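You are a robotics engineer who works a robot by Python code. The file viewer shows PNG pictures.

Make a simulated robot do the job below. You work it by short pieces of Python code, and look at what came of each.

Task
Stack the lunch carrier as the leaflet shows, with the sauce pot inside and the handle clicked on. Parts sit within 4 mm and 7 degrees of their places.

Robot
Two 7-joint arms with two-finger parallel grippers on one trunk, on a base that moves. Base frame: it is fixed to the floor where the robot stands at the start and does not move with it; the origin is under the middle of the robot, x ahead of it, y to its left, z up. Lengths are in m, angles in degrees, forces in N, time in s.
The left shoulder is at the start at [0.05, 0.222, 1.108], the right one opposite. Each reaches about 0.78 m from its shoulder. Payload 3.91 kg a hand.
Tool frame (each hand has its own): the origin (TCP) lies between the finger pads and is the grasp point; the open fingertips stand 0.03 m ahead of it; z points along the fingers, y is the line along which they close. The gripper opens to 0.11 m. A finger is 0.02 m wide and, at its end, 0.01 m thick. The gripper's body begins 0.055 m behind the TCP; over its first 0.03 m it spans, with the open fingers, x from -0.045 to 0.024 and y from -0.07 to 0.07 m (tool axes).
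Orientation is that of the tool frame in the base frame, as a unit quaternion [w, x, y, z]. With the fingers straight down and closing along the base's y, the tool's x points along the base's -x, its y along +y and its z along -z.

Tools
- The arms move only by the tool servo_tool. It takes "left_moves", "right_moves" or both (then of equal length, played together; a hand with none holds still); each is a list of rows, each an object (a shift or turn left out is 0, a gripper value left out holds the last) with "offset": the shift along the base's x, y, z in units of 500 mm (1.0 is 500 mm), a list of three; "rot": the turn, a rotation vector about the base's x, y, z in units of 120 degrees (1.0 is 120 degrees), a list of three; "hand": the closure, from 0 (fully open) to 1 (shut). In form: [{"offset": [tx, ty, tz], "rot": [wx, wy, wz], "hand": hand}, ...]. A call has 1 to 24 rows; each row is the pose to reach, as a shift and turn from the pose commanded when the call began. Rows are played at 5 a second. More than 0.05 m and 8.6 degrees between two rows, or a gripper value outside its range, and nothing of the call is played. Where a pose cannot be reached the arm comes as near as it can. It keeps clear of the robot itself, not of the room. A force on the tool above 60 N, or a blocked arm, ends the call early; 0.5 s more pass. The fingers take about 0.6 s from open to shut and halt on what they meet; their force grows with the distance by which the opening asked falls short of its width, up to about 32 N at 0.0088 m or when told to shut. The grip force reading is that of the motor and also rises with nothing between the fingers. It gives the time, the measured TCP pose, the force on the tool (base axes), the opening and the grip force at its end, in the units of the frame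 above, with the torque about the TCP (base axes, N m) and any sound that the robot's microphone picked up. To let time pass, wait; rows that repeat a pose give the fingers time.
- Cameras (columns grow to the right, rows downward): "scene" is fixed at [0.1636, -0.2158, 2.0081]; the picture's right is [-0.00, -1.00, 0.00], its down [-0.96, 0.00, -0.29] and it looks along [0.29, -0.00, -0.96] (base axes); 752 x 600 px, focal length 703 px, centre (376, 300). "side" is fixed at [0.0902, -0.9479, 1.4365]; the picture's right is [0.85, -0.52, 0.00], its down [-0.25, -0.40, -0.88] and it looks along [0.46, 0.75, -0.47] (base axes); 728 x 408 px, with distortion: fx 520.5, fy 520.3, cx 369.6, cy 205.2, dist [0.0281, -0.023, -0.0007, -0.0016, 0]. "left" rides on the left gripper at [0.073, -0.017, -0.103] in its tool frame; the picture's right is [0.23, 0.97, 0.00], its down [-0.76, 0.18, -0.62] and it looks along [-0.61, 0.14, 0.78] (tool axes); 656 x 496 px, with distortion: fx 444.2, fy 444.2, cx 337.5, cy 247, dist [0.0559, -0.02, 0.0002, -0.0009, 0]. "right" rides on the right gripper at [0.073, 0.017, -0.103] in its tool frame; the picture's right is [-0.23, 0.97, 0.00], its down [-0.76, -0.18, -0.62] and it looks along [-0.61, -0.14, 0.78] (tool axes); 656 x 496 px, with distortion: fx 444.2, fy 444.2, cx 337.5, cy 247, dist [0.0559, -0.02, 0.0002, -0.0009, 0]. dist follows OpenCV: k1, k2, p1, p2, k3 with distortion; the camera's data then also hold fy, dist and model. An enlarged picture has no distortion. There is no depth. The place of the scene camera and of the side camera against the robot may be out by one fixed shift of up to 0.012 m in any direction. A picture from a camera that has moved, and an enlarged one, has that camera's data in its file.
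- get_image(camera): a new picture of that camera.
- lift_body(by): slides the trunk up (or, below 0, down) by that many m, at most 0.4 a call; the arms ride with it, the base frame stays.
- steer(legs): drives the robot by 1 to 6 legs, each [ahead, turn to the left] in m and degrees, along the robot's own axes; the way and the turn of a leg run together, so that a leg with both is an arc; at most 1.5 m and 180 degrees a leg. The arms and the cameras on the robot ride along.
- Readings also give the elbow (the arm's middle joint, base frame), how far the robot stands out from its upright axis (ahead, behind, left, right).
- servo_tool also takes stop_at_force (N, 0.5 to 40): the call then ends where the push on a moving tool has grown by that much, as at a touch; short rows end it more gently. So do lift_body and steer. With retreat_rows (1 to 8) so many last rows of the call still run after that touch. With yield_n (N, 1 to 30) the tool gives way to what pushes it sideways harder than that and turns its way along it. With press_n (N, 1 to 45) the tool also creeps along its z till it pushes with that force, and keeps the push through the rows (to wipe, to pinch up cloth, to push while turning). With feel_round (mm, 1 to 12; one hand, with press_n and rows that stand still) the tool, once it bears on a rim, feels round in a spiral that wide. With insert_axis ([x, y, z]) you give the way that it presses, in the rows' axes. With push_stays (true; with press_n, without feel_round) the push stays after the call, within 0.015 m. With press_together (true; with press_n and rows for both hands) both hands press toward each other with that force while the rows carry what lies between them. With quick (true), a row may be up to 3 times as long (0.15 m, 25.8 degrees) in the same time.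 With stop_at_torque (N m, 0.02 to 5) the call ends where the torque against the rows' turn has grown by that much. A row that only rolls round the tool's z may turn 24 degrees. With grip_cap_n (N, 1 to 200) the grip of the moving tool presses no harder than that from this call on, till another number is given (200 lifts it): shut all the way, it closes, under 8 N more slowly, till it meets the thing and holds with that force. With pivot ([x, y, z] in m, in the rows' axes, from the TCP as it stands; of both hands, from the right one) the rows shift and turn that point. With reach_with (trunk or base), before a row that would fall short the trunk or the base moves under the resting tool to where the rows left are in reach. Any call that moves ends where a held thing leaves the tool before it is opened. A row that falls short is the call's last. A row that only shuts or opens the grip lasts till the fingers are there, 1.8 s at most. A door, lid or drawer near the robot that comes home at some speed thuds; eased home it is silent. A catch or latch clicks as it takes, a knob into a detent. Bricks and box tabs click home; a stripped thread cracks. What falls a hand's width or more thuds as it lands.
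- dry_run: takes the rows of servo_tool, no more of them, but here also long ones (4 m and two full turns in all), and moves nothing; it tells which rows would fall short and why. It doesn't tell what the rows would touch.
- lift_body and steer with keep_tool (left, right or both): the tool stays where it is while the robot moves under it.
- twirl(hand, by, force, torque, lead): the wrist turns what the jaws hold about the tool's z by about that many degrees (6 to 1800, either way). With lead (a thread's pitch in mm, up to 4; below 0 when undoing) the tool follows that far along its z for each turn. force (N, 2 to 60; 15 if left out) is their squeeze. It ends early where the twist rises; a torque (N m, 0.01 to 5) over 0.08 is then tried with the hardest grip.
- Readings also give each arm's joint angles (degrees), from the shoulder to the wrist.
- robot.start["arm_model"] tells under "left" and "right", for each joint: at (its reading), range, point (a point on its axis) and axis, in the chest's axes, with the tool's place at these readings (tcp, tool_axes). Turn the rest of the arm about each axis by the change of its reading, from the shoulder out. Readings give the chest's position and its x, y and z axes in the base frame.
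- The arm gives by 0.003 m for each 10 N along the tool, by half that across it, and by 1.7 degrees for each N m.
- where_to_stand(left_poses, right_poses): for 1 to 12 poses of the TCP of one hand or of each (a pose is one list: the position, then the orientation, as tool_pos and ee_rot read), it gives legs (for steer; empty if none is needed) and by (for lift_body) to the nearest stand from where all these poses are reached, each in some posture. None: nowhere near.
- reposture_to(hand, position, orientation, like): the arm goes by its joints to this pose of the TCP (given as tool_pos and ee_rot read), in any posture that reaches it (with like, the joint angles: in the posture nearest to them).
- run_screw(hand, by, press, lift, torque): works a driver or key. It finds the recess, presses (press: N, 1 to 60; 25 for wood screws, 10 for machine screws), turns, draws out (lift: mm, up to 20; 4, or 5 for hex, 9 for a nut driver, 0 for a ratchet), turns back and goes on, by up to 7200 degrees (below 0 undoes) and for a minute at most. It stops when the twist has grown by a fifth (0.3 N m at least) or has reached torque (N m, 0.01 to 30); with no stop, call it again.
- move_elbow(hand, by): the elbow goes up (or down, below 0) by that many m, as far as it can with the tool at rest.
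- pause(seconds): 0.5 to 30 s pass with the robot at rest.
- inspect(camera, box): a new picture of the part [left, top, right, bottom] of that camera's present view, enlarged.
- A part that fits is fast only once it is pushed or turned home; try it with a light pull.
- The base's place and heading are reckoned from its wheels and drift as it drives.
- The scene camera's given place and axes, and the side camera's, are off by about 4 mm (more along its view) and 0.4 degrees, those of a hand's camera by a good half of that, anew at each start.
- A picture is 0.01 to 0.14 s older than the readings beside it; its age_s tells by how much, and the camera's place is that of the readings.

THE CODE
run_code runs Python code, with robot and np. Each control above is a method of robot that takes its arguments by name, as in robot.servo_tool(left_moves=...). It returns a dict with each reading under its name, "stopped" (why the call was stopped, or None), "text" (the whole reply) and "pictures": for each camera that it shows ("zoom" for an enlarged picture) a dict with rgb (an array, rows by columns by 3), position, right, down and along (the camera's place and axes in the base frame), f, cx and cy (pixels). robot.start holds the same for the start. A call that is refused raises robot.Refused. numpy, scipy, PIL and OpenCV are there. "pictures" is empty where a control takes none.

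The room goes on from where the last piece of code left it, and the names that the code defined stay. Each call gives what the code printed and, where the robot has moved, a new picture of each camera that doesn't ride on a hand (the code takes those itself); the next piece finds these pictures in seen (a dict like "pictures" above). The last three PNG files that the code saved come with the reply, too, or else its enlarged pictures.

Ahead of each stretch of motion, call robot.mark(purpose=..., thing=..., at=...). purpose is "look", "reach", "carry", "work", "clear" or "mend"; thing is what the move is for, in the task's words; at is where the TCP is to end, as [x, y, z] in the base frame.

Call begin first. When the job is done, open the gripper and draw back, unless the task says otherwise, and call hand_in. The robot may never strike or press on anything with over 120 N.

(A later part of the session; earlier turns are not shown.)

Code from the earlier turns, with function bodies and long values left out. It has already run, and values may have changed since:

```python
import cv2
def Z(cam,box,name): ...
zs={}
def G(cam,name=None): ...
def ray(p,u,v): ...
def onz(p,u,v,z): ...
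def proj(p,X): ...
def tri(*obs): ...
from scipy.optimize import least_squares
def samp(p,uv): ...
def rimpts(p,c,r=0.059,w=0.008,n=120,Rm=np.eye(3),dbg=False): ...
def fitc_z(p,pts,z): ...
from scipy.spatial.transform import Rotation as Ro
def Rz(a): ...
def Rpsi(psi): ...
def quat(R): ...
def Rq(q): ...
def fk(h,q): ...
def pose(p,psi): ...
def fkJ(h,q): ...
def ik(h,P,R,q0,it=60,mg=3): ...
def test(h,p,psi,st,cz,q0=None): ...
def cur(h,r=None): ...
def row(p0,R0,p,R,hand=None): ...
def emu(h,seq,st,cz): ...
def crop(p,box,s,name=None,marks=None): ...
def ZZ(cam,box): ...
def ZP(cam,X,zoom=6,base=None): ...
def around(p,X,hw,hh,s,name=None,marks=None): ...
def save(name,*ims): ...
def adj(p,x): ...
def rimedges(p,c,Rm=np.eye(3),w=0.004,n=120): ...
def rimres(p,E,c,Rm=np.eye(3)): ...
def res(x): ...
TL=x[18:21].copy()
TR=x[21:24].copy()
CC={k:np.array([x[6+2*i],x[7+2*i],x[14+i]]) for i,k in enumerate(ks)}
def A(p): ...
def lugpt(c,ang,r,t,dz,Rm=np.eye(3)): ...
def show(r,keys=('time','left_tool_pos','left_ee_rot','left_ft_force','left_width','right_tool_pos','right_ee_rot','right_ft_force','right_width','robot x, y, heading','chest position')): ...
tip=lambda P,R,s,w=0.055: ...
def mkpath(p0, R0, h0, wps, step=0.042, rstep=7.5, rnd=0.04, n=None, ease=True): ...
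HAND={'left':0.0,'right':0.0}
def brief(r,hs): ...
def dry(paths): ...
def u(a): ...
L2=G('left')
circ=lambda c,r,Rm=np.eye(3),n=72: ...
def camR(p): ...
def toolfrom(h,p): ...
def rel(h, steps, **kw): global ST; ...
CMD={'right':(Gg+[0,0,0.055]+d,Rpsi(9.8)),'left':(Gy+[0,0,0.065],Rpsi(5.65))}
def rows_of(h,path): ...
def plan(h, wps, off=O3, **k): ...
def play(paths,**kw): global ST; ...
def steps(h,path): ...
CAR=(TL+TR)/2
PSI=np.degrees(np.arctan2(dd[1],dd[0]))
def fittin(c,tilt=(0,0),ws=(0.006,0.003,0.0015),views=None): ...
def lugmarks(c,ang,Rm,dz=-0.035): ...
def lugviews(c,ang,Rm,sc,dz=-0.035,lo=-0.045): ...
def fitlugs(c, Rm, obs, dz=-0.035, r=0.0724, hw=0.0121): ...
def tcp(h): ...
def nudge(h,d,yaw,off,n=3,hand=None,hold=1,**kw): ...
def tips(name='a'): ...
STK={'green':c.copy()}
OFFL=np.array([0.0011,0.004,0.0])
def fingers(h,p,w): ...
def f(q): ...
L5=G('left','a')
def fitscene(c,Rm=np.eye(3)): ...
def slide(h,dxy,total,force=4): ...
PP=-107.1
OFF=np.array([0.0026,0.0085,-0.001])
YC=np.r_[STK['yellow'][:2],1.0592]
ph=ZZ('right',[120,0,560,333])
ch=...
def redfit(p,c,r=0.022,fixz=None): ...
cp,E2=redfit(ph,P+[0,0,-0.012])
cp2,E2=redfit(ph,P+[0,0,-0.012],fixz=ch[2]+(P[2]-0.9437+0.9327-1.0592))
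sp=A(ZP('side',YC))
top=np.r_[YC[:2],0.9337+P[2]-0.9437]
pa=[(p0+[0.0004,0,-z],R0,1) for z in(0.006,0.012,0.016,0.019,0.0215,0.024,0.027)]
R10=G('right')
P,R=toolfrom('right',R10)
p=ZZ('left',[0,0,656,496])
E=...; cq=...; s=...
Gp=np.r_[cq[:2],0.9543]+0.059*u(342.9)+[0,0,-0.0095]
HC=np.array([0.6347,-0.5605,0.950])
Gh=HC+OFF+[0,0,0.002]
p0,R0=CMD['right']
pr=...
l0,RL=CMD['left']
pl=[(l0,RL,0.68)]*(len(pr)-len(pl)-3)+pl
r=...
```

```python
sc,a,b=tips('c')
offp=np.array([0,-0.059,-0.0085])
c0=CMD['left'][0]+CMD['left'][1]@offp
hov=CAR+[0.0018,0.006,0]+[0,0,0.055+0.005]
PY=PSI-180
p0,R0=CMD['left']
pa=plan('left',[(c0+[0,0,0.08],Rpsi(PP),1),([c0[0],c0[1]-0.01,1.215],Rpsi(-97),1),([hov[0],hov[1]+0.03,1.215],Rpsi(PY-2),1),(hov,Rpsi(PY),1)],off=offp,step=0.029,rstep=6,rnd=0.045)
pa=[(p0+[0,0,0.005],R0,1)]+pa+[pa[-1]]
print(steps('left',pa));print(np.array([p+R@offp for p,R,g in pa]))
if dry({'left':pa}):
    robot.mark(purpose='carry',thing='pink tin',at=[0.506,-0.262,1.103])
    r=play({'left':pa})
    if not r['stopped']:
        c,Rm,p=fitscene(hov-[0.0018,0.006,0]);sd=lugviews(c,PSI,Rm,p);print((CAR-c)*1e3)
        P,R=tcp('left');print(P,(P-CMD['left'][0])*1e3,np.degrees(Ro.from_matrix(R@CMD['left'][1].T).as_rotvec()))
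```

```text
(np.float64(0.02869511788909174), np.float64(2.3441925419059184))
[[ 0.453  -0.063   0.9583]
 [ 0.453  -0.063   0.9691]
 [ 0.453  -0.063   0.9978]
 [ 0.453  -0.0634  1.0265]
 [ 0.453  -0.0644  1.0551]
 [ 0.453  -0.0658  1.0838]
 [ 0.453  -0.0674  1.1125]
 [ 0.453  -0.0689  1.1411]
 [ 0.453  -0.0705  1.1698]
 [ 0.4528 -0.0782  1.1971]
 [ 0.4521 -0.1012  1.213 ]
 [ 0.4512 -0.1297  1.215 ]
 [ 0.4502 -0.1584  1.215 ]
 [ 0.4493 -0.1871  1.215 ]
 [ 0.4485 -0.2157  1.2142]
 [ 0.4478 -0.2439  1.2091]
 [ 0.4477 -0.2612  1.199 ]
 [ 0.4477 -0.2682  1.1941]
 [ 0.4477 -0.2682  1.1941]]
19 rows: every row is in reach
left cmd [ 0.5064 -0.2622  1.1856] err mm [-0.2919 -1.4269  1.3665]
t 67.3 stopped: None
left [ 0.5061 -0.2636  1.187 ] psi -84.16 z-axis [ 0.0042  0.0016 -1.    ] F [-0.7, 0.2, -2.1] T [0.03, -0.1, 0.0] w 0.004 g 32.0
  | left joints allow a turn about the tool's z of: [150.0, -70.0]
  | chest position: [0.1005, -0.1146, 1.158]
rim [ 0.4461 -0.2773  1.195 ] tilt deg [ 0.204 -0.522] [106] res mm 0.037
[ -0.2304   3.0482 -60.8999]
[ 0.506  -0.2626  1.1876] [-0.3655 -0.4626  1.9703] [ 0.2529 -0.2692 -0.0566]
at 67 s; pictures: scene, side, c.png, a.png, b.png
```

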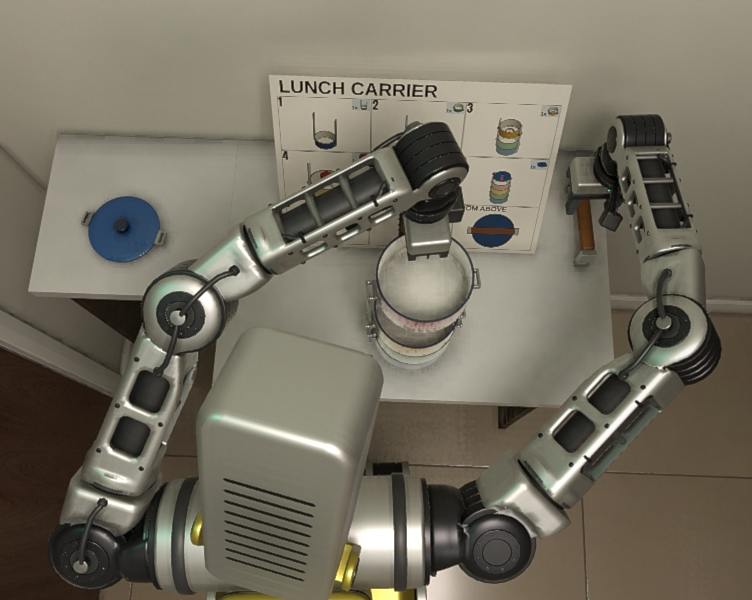

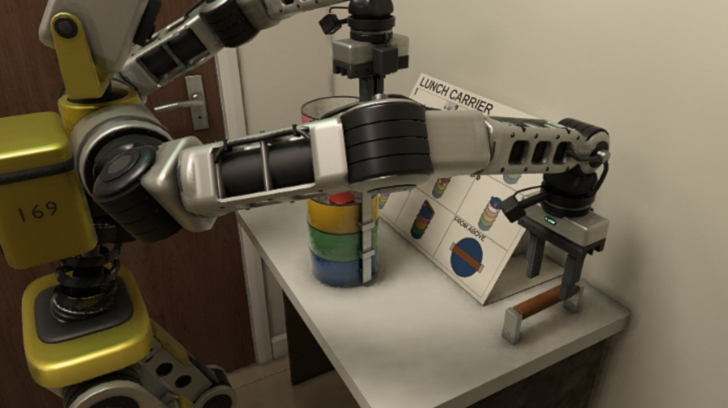

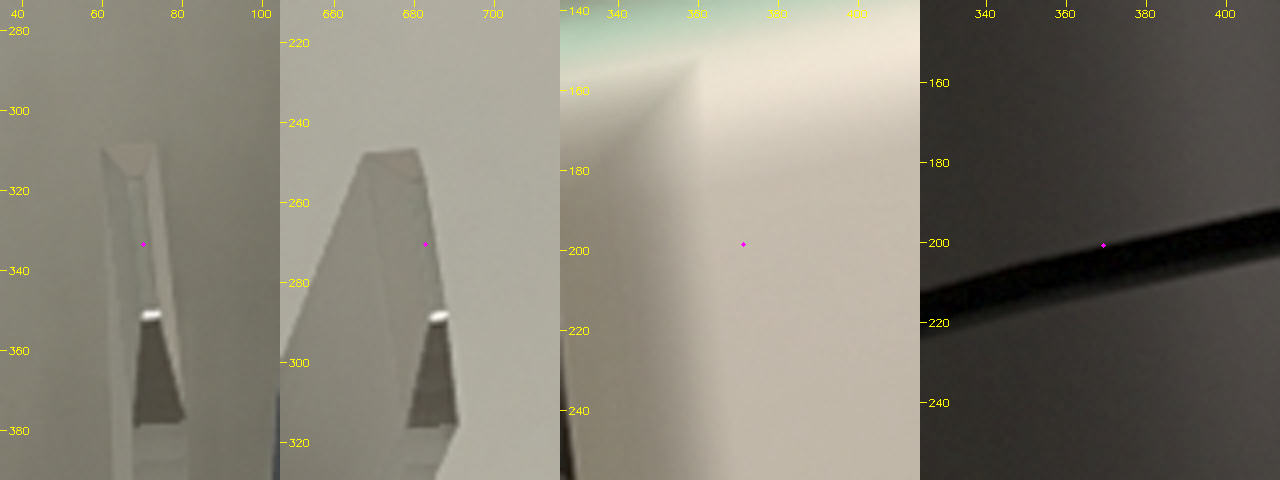

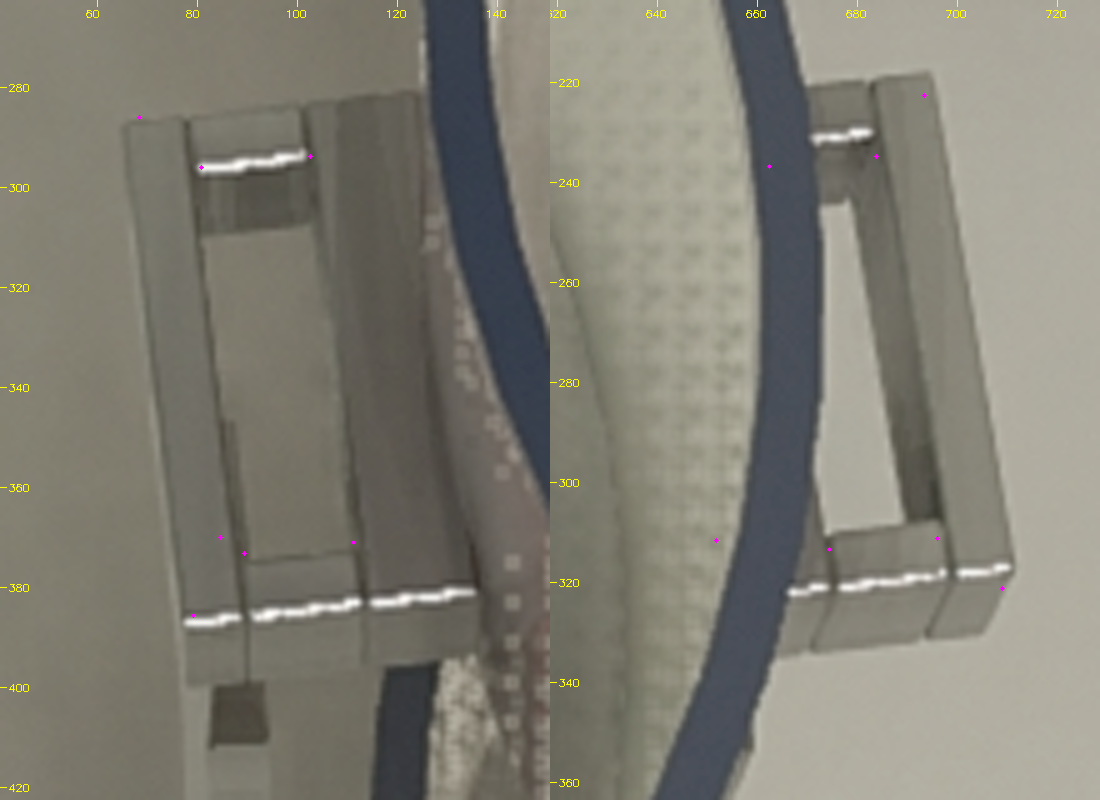

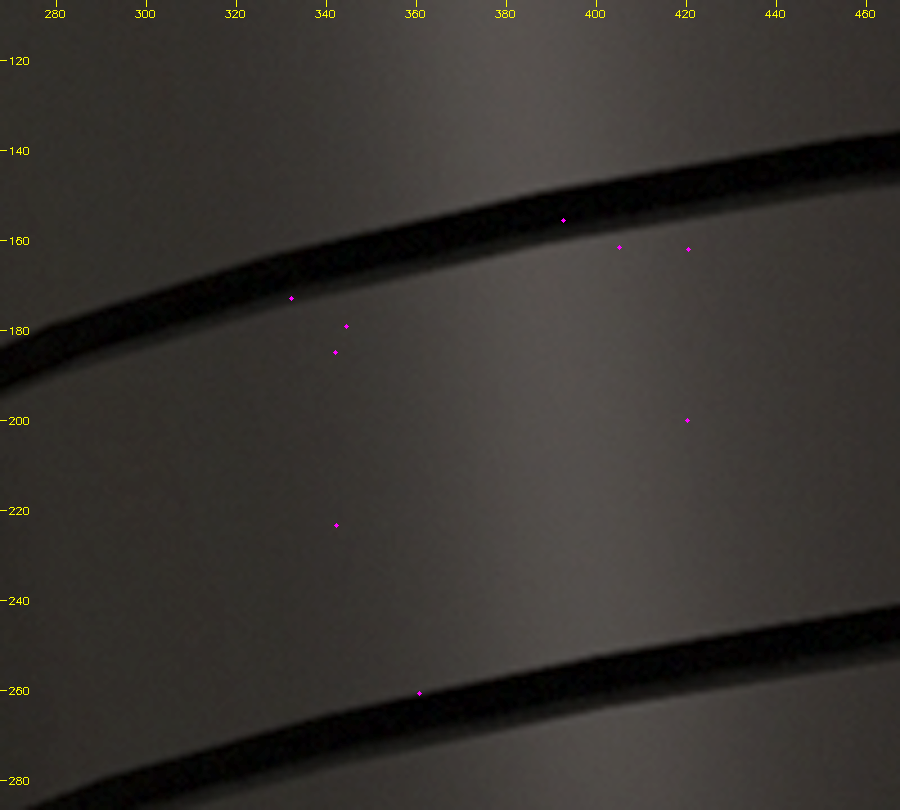

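```python
r=nudge('left',[-0.0002,0.0024,-0.0135],-0.45,offp)
c,Rm,p=fitscene(c+[0,0.003,-0.0135])
def lugscene(c,ang,Rm,sc,dz=-0.035):
    M=np.r_[lugmarks(c,ang,Rm,dz),[TL,TR]]
    a=lugpt(c,ang,0.0673,0,dz-0.008,Rm);b=lugpt(c,ang+180,0.0673,0,dz-0.008,Rm)
    save('a',around(sc,a,55,80,5,marks=proj(sc,M)),around(sc,b,55,80,5,marks=proj(sc,M)))
lugscene(c,PSI,Rm,p);print((CAR-c)*1e3)
P,R=tcp('left');print(P,(P-CMD['left'][0])*1e3,np.degrees(Ro.from_matrix(R@CMD['left'][1].T).as_rotvec()))
```

```text
left cmd [ 0.5062 -0.2602  1.1721] err mm [ 0.4623 -1.6658  1.1665]
t 68.1 stopped: None
left [ 0.5067 -0.2619  1.1733] psi -84.25 z-axis [ 0.0003 -0.0056 -1.    ] F [-0.7, -0.5, -1.9] T [0.02, -0.07, 0.01] w 0.004 g 32.0
  | left joints allow a turn about the tool's z of: [160.0, -140.0]
  | chest position: [0.1006, -0.1145, 1.158]
rim [ 0.4462 -0.2745  1.1804] tilt deg [-0.3743 -0.1757] [108] res mm 0.045
[ -0.3106   0.2145 -46.2569]
[ 0.5072 -0.2601  1.1718] [ 0.9526  0.1575 -0.3094] [-0.26   -0.0022  0.3474]
at 68 s; pictures: scene, side, a.png
```

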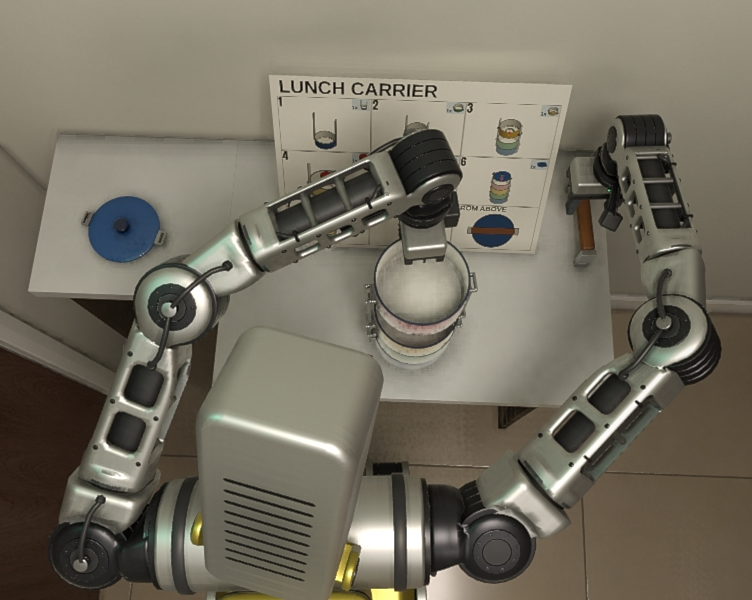

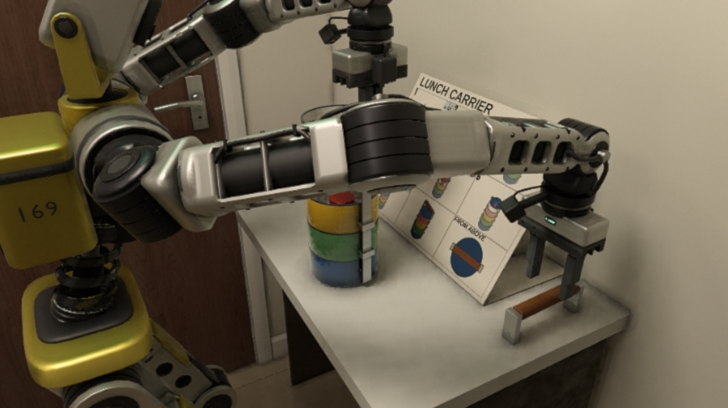

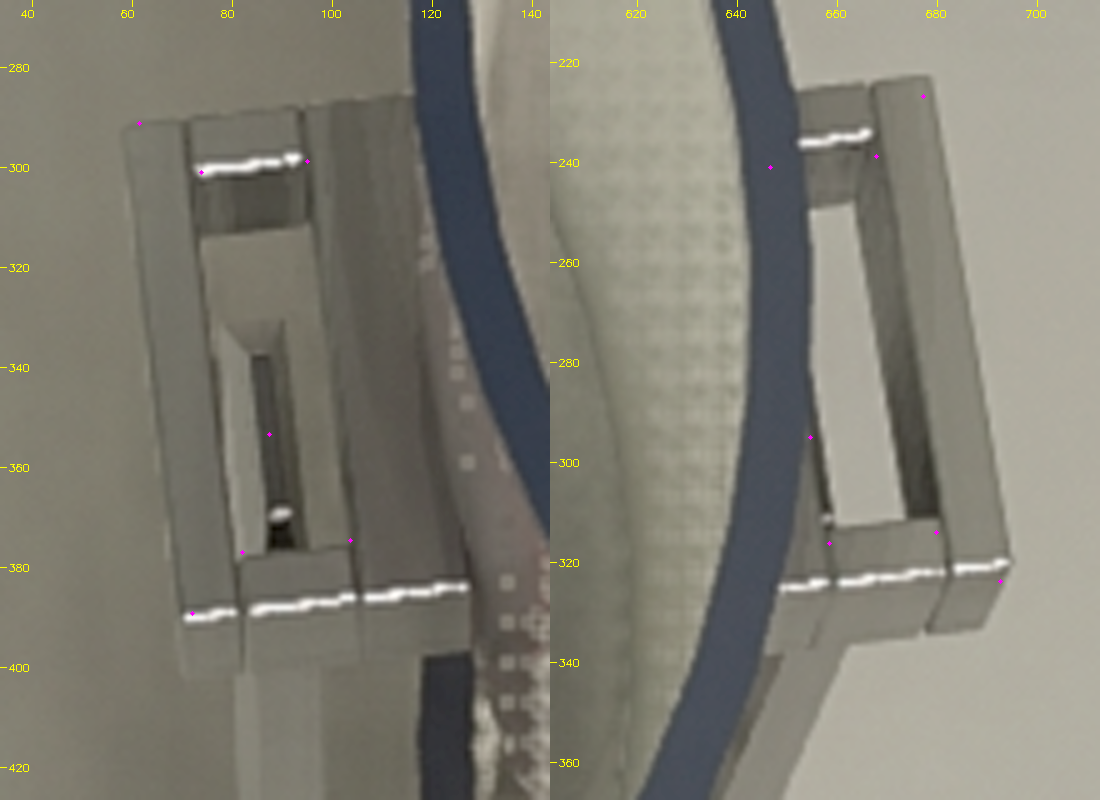

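```python
z0=tcp('left')[0][2]
dz=slide('left',[-0.0001,-0.0001],0.0695);print(dz,z0-tcp('left')[0][2])
tips()
c,Rm,p=fitscene(np.r_[CAR[:2],1.1115]);print((CAR-c)*1e3)
save('b',crop(p,[0,0,752,600],1.3))
p=A(ZP('side',[0.446,-0.274,1.03],zoom=3.5));save('c',crop(p,[100,0,628,408],1.6))
```

```text
left cmd [ 0.5061 -0.2603  1.0946] err mm [-0.3377 -0.0658  9.1665]
t 72.1 stopped: stopped in row 9 (left hand): the force on the tool changed by as much as was asked; the commanded pose now lies on the row's line, as far along as the tool got
left [ 0.5058 -0.2604  1.1038] psi -84.25 z-axis [ 0.0001 -0.0028 -1.    ] F [-0.4, -0.1, -1.3] T [0.05, -0.12, -0.03] w 0.004 g 31.6
  | left joints allow a turn about the tool's z of: [160.0, -190.0]
  | chest position: [0.1004, -0.1144, 1.1584]
  | stopped in row 9 (left hand): the force on the tool changed by as much as was asked; the commanded pose now lies on the row's line, as far along as the tool got
0.06833347566627546 0.06862684462670354
rim [ 0.4461 -0.2735  1.1105] tilt deg [-0.1818 -0.2081] [97] res mm 0.036
[-0.236  -0.7652 23.6682]
at 72 s; pictures: scene, side, a.png, b.png, c.png
```

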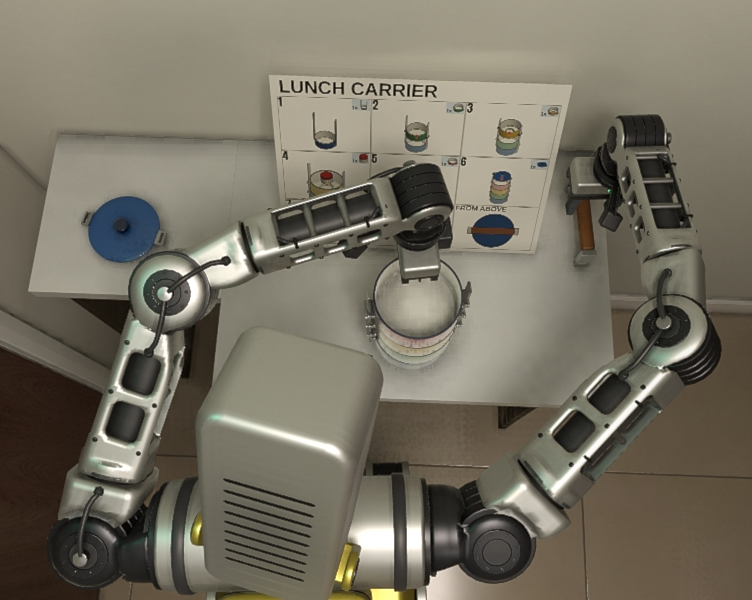

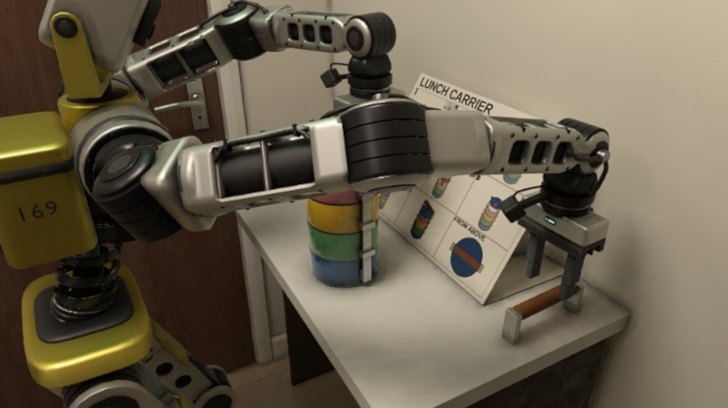

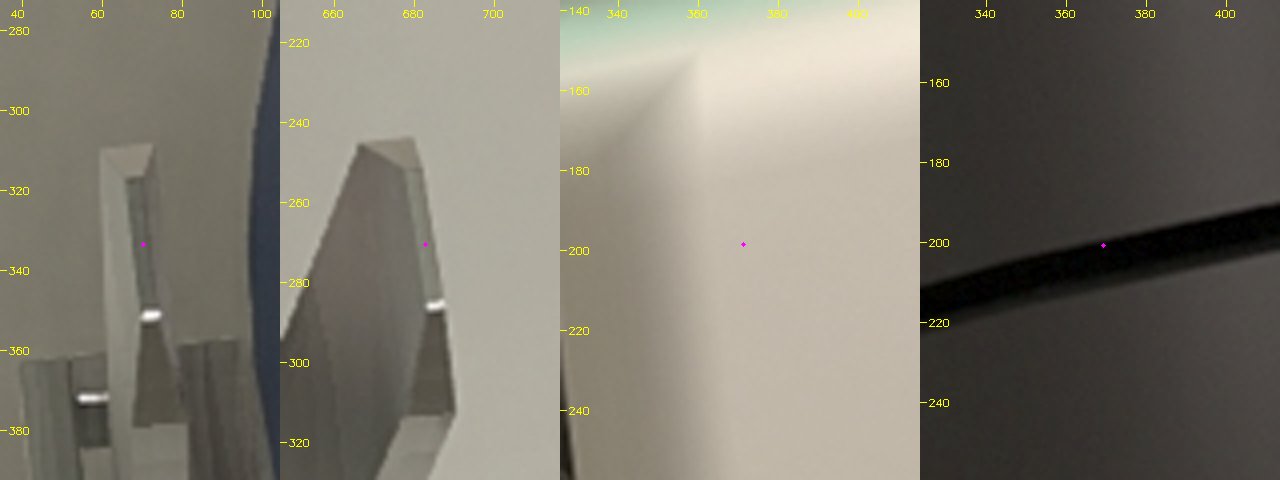

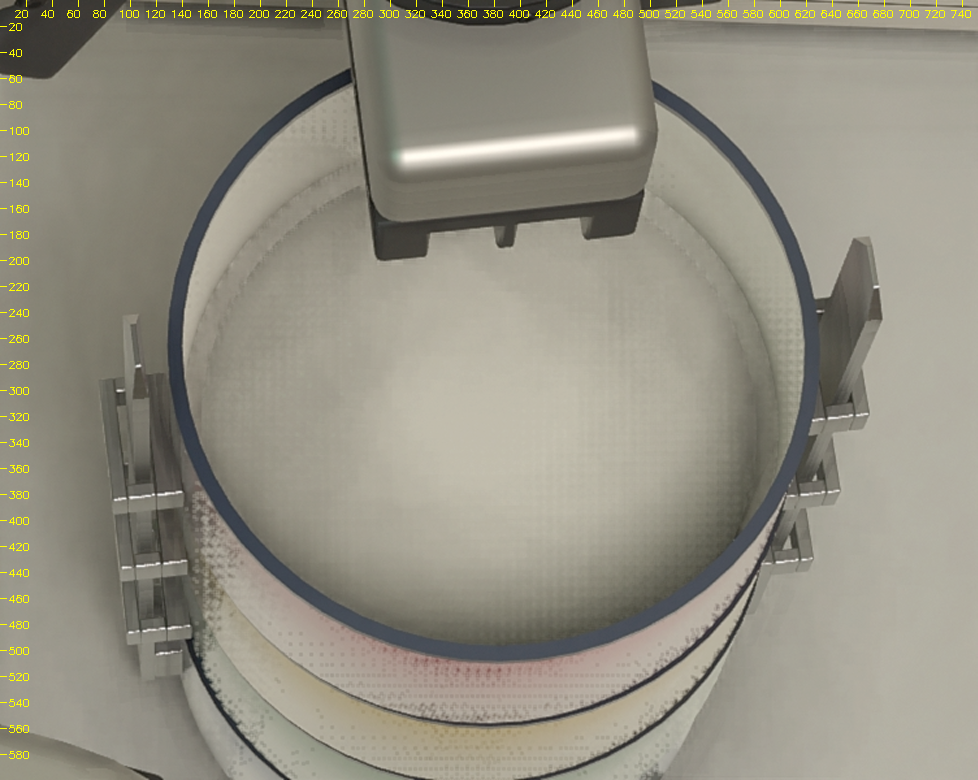

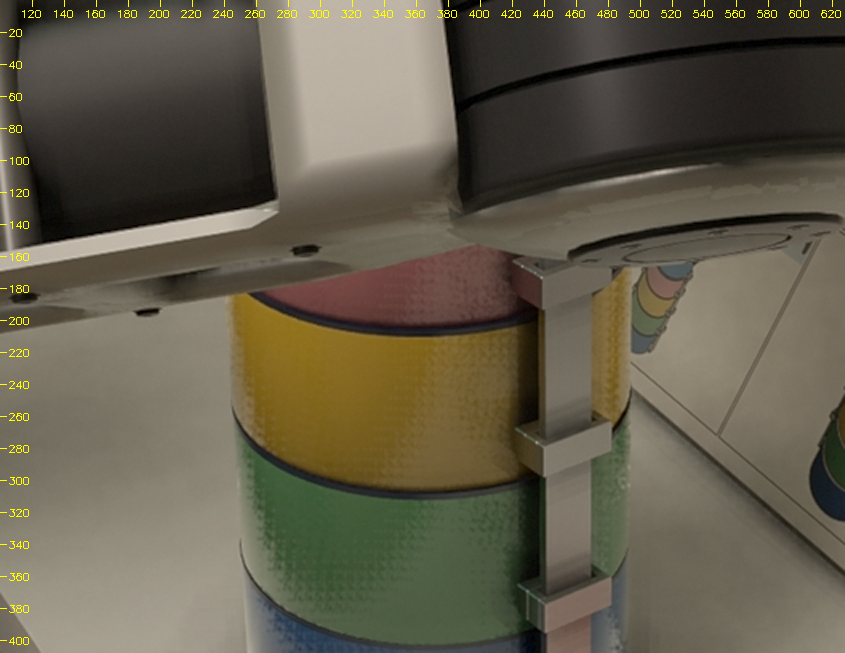

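```python
STK['pink']=c.copy()
LC=np.array([0.632,0.209,0.925])
def lidmarks(c,ztop,zbase,zl):
    return np.r_[circ([c[0],c[1],ztop],0.0102,n=16),circ([c[0],c[1],zbase],0.012,n=16),circ([c[0],c[1],zl],0.0605,n=48)]
o=np.array([0.0011,0.004,0])
print(tri((zs['lid'],331.5,294.5),(adj(L2,np.r_[-o,0,0,0]),556,172.5)))
M=lidmarks(LC,0.925,0.908,0.905)
save('a',crop(L2,[410,20,656,260],4,marks=proj(L2,M+o)))
save('b',crop(L5,[400,60,656,345],3.5,marks=proj(L5,M+o)))
save('c',crop(zs['lid'],[80,100,630,540],2,marks=proj(zs['lid'],M)))
```

```text
(array([0.6346, 0.2117, 0.9177]), [0.0005, 0.0005])
at 72 s; pictures: a.png, b.png, c.png
```

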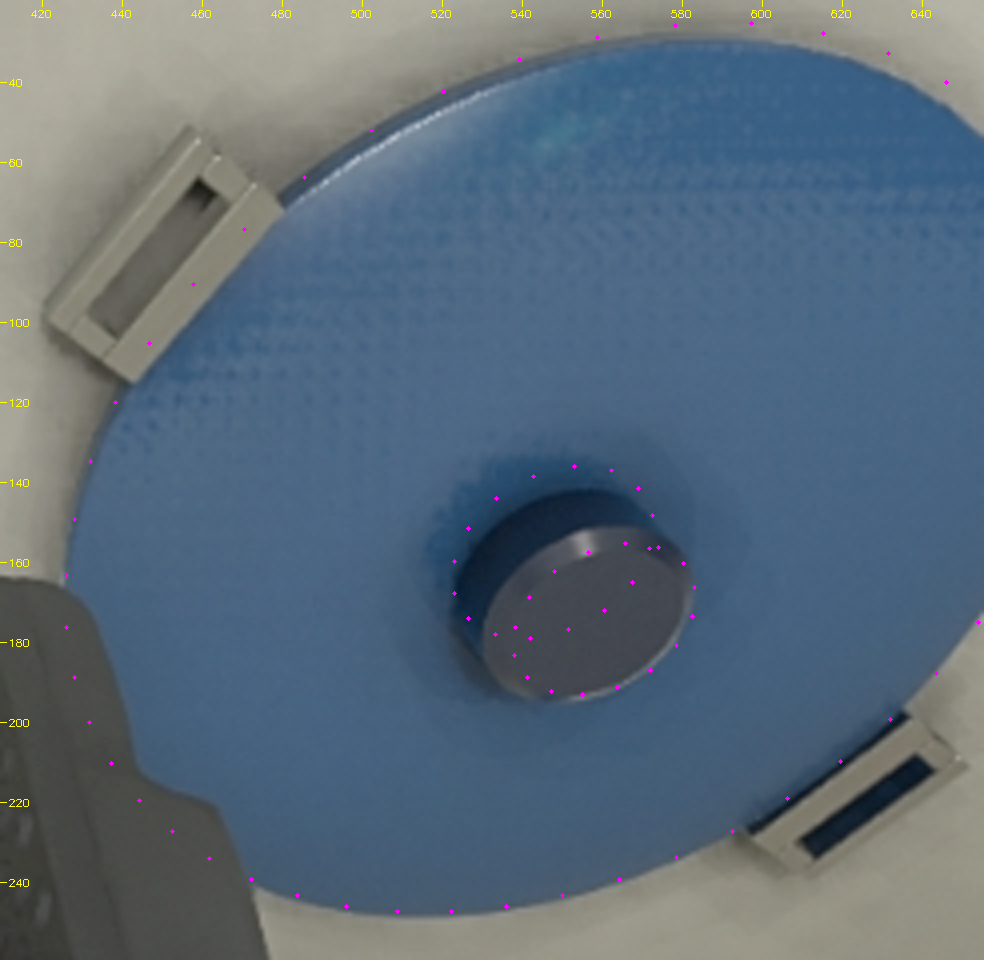

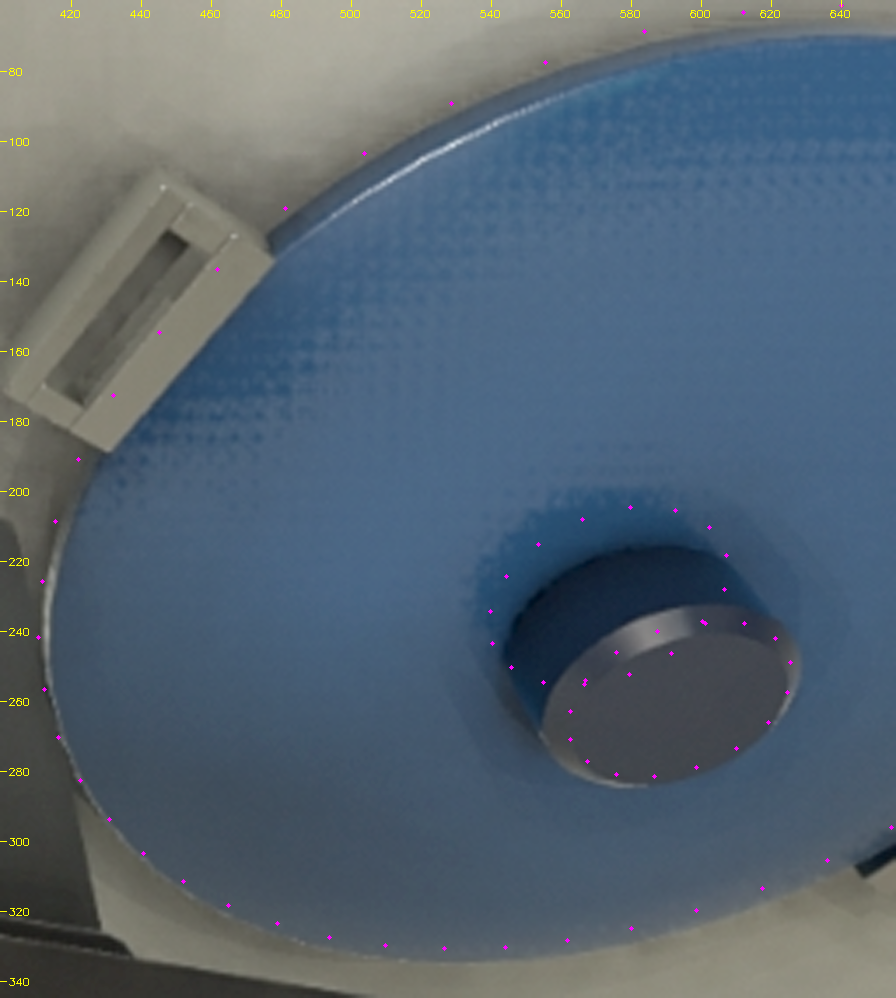

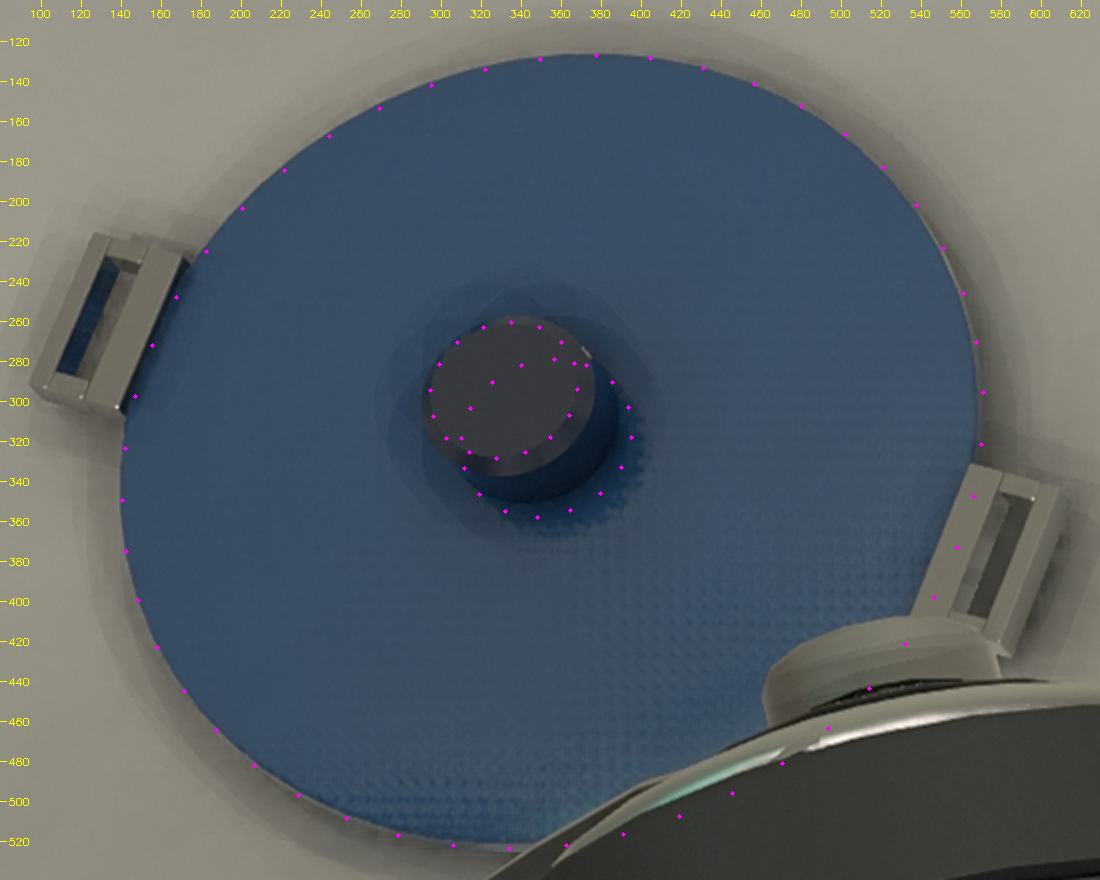

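```python
LC=np.array([0.6322,0.2093,0.9243]);PL=74.2-90
Gl=LC+OFFL+[0.0003,0.0005,0.0187]
p0,R0=CMD['left'];HAND['left']=0.76
pl=[(p0,R0,0.82),(p0+[0,0,0.003],R0,0.76)]+plan('left',[(p0+[0.003,0,0.085],R0,0.76),([0.545,-0.06,1.17],Rpsi(-52),0.68),(Gl+[-0.005,-0.01,0.09],Rpsi(PL),0.6),(Gl+[0,0,0.022],Rpsi(PL),0.6)],rnd=0.04)
print(steps('left',pl));print(np.array([p for p,R,g in pl]))
if dry({'left':pl}):
    robot.mark(purpose='reach',thing='lid',at=list(Gl))
    r=play({'left':pl})
    L9=G('left');P,R=toolfrom('left',L9);print(P,(P-CMD['left'][0])*1e3)
    M=np.r_[lidmarks(LC,0.9243,0.912,0.9055),lugmarks(np.r_[LC[:2],0.9095],74.2,np.eye(3),0)]
    save('a',crop(L9,[80,0,600,330],2.2,marks=proj(L9,M+OFFL)))
    sc,a,b=tips('b')
```

```text
(np.float64(0.041418454446644), np.float64(6.5978498521003655))
[[ 0.5061 -0.2603  1.1038]
 [ 0.5061 -0.2603  1.1068]
 [ 0.5069 -0.2603  1.1266]
 [ 0.5089 -0.2573  1.1676]
 [ 0.5157 -0.2239  1.1852]
 [ 0.5229 -0.1833  1.1816]
 [ 0.5302 -0.1427  1.1778]
 [ 0.5375 -0.1021  1.1739]
 [ 0.5457 -0.0622  1.1667]
 [ 0.5561 -0.025   1.1518]
 [ 0.5673  0.0103  1.1335]
 [ 0.5785  0.0457  1.1151]
 [ 0.5897  0.0811  1.0967]
 [ 0.6009  0.1165  1.0783]
 [ 0.6121  0.1519  1.06  ]
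 [ 0.6231  0.1862  1.0397]
 [ 0.6305  0.2074  1.0058]
 [ 0.6327  0.212   0.9773]
 [ 0.6336  0.2138  0.965 ]]
19 rows: every row is in reach
left cmd [0.6336 0.2138 0.965 ] err mm [-3.5 -0.   1.5]
t 76.7 stopped: None
left [0.6301 0.2138 0.9665] psi -15.51 z-axis [ 0.004  -0.0005 -1.    ] F [-0.4, -0.2, 0.3] T [0.02, 0.01, -0.02] w 0.0439 g 0.0
  | left joints allow a turn about the tool's z of: [180.0, -160.0]
  | chest position: [0.1005, -0.1153, 1.1605]
[0.6296 0.2141 0.9658] [-4.0004  0.2888  0.8163]
at 77 s; pictures: scene, side, a.png, b.png
```

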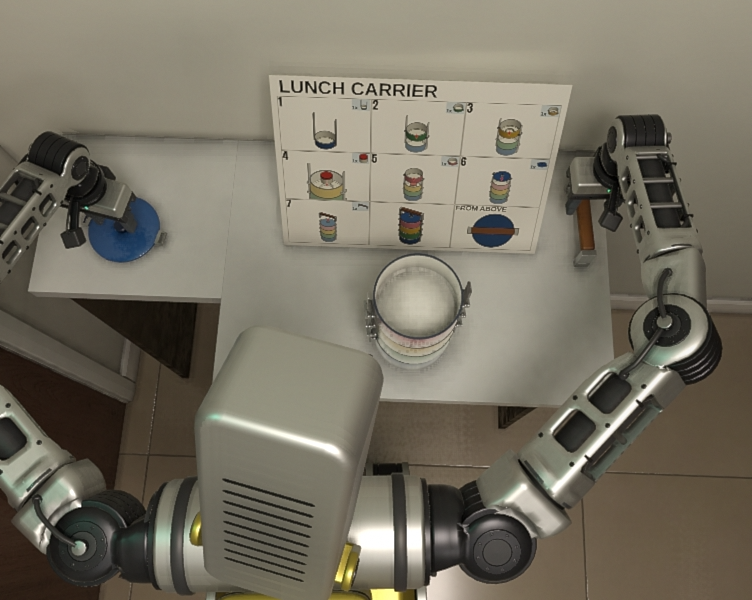

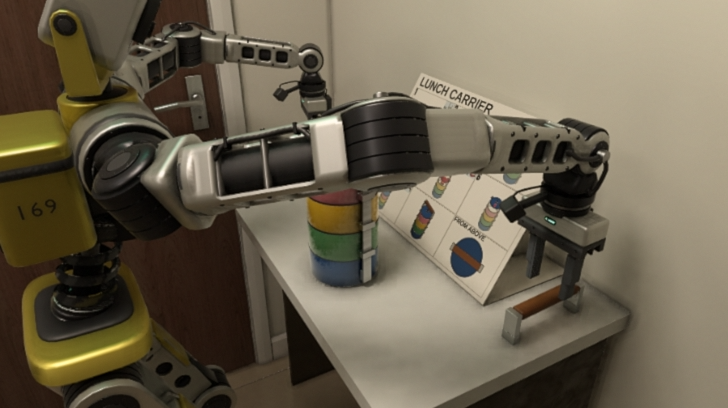

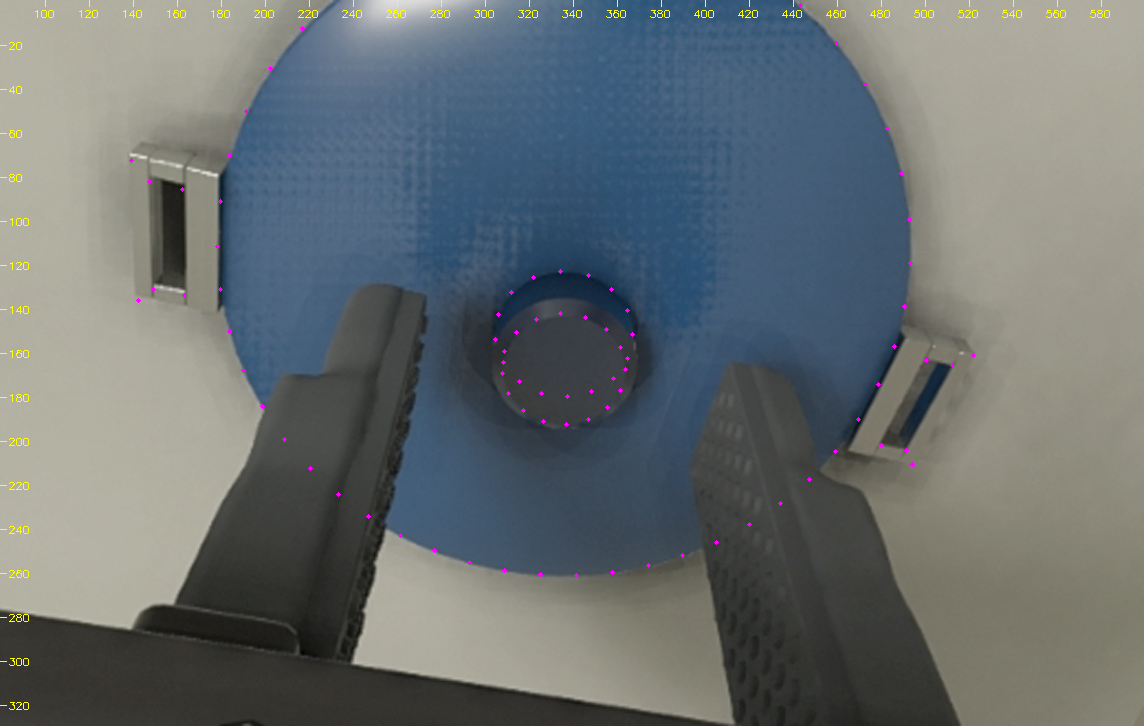

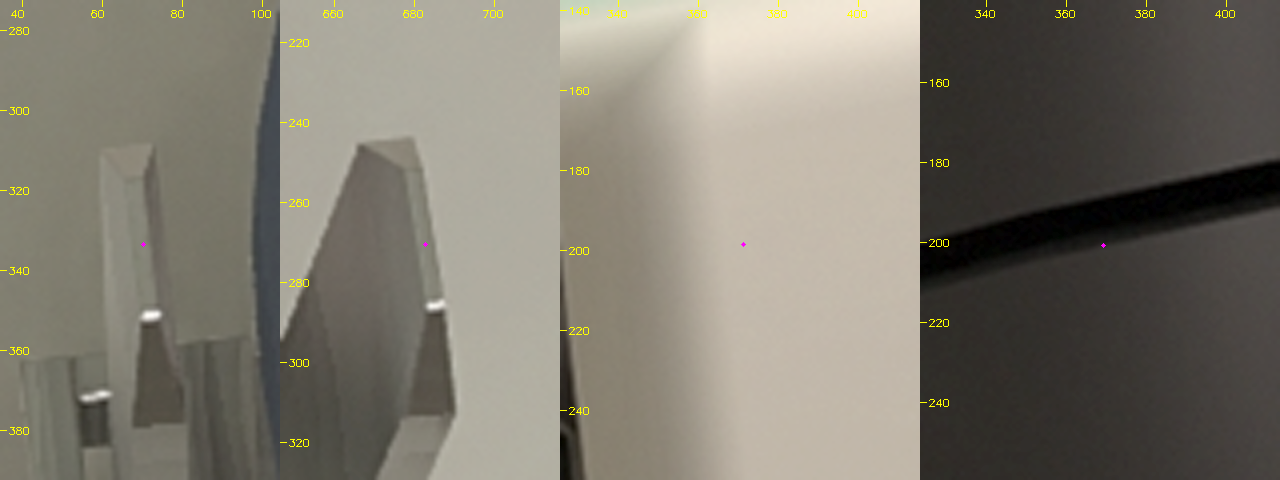

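```python
TR=TR+[0.0004,0.0001,0];TL=TL+[-0.0001,0,0];CAR=(TL+TR)/2;dd=TL-TR;PSI=np.degrees(np.arctan2(dd[1],dd[0]));print(CAR,PSI)
p0,R0=CMD['left'];t=np.array([0.6343,0.2134,0.9425])
pa=[(p0+(t-p0)*[1,1,k],R0,g) for k,g in((0.3,0.62),(0.7,0.64),(0.95,0.68),(1,0.72),(1,1.0))]
r=play({'left':pa})
L10=G('left');P,R=toolfrom('left',L10);print(P,(P-CMD['left'][0])*1e3,R.T@(LC+OFFL-P))
save('a',crop(L10,[80,0,600,330],2.2,marks=proj(L10,M+OFFL)))
```

```text
[ 0.4461 -0.2742  1.1341] 96.11486388909223
left cmd [0.6343 0.2134 0.9425] err mm [-1.5 -0.9  0.9]
t 78.2 stopped: None
left [0.6328 0.2125 0.9434] psi -15.40 z-axis [ 0.004  -0.0005 -1.    ] F [0.2, 0.0, 0.3] T [-0.04, -0.04, 0.03] w 0.0231 g 31.3
  | left joints allow a turn about the tool's z of: [180.0, -160.0]
  | chest position: [0.1006, -0.1153, 1.1605]
[0.6317 0.2128 0.9434] [-2.6474 -0.6295  0.8757] [-0.0014  0.001   0.0191]
at 78 s; pictures: scene, side, a.png
```

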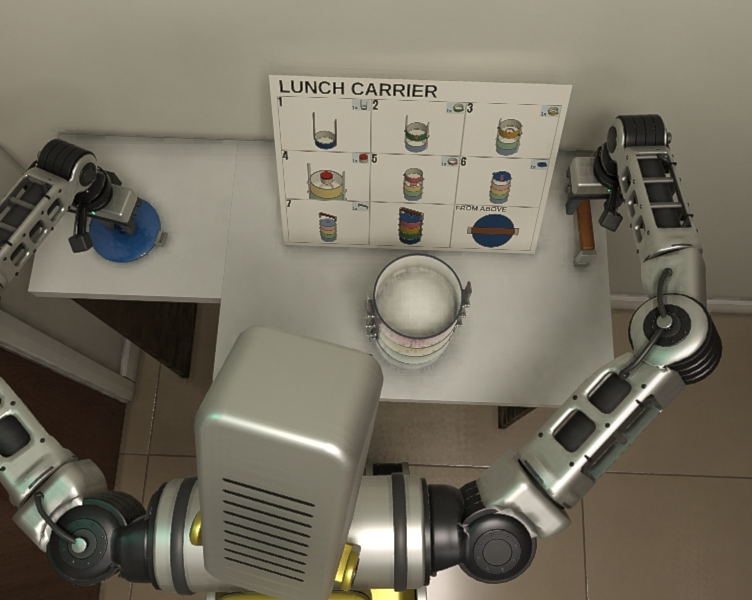

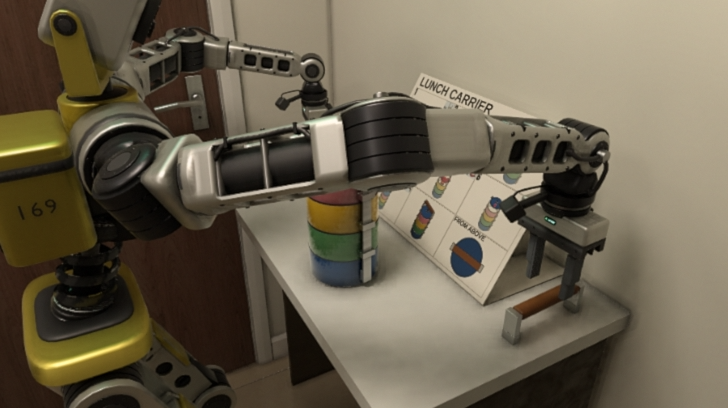

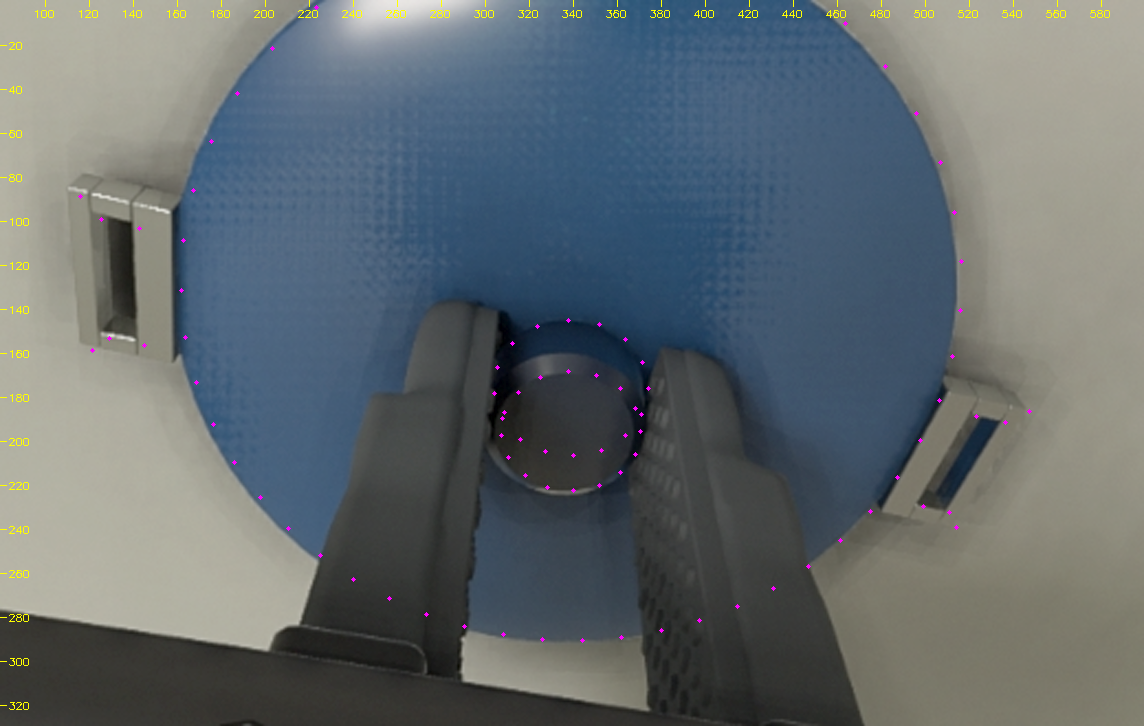

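```python
offl=np.array([-0.0014,0,0.034])   # the lugs' top centre in the tool frame
p0,R0=CMD['left'];c0=p0+R0@offl
hov=CAR+[0.0015,0.0072,0.008+0.0104];PY=PSI-90
pa=plan('left',[(c0+[0,0,0.06],Rpsi(PL),1),([0.53,0.02,1.15],Rpsi(-6),1),([0.475,-0.1,1.178],Rpsi(0),1),([hov[0],hov[1]+0.03,1.175],Rpsi(PY-0.5),1),(hov,Rpsi(PY),1)],off=offl,step=0.032,rnd=0.045)
pa=[(p0+[0,0,0.005],R0,1)]+pa+[pa[-1]]
print(steps('left',pa));print(np.array([p+R@offl for p,R,g in pa]))
if dry({'left':pa}):
    robot.mark(purpose='carry',thing='lid',at=[0.446,-0.267,1.153])
    r=play({'left':pa})
    L11=G('left');P,R=toolfrom('left',L11);print(P,(P-CMD['left'][0])*1e3)
    save('b',crop(L11,[80,0,600,330],2.2))
    cl=np.r_[CAR[:2],P[2]-0.034];ps=ZP('scene',cl,zoom=5.6);lugscene(cl,PSI,np.eye(3),ps,0)
```

```text
(np.float64(0.031581381277203766), np.float64(1.402849630344421))
[[ 0.6356  0.213   0.9135]
 [ 0.6356  0.213   0.9259]
 [ 0.634   0.21    0.957 ]
 [ 0.6259  0.1953  0.9834]
 [ 0.6147  0.1747  1.0045]
 [ 0.603   0.1534  1.0246]
 [ 0.5913  0.132   1.0447]
 [ 0.5796  0.1107  1.0647]
 [ 0.5679  0.0893  1.0848]
 [ 0.5563  0.068   1.1049]
 [ 0.5446  0.0465  1.1249]
 [ 0.5323  0.0231  1.142 ]
 [ 0.5196 -0.003   1.1543]
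 [ 0.5067 -0.0307  1.1618]
 [ 0.4939 -0.0588  1.1684]
 [ 0.482  -0.0875  1.1738]
 [ 0.4725 -0.1174  1.1766]
 [ 0.4654 -0.1482  1.1769]
 [ 0.4592 -0.1791  1.1763]
 [ 0.4531 -0.21    1.1751]
 [ 0.4483 -0.2406  1.1695]
 [ 0.4476 -0.2594  1.1582]
 [ 0.4476 -0.267   1.1525]
 [ 0.4476 -0.267   1.1525]]
24 rows: every row is in reach
left cmd [ 0.4462 -0.2671  1.1865] err mm [-0.9623 -0.4646  0.1665]
t 83.2 stopped: None
left [ 0.4452 -0.2676  1.1867] psi 6.31 z-axis [ 0.0017  0.0061 -1.    ] F [-0.1, 0.7, -0.9] T [0.01, 0.02, 0.02] w 0.0231 g 32.1
  | left joints allow a turn about the tool's z of: [260.0, -100.0]
  | chest position: [0.1008, -0.1157, 1.1579]
[ 0.4446 -0.2665  1.1875] [-1.5307  0.6477  0.9246]
at 83 s; pictures: scene, side, b.png, a.png
```

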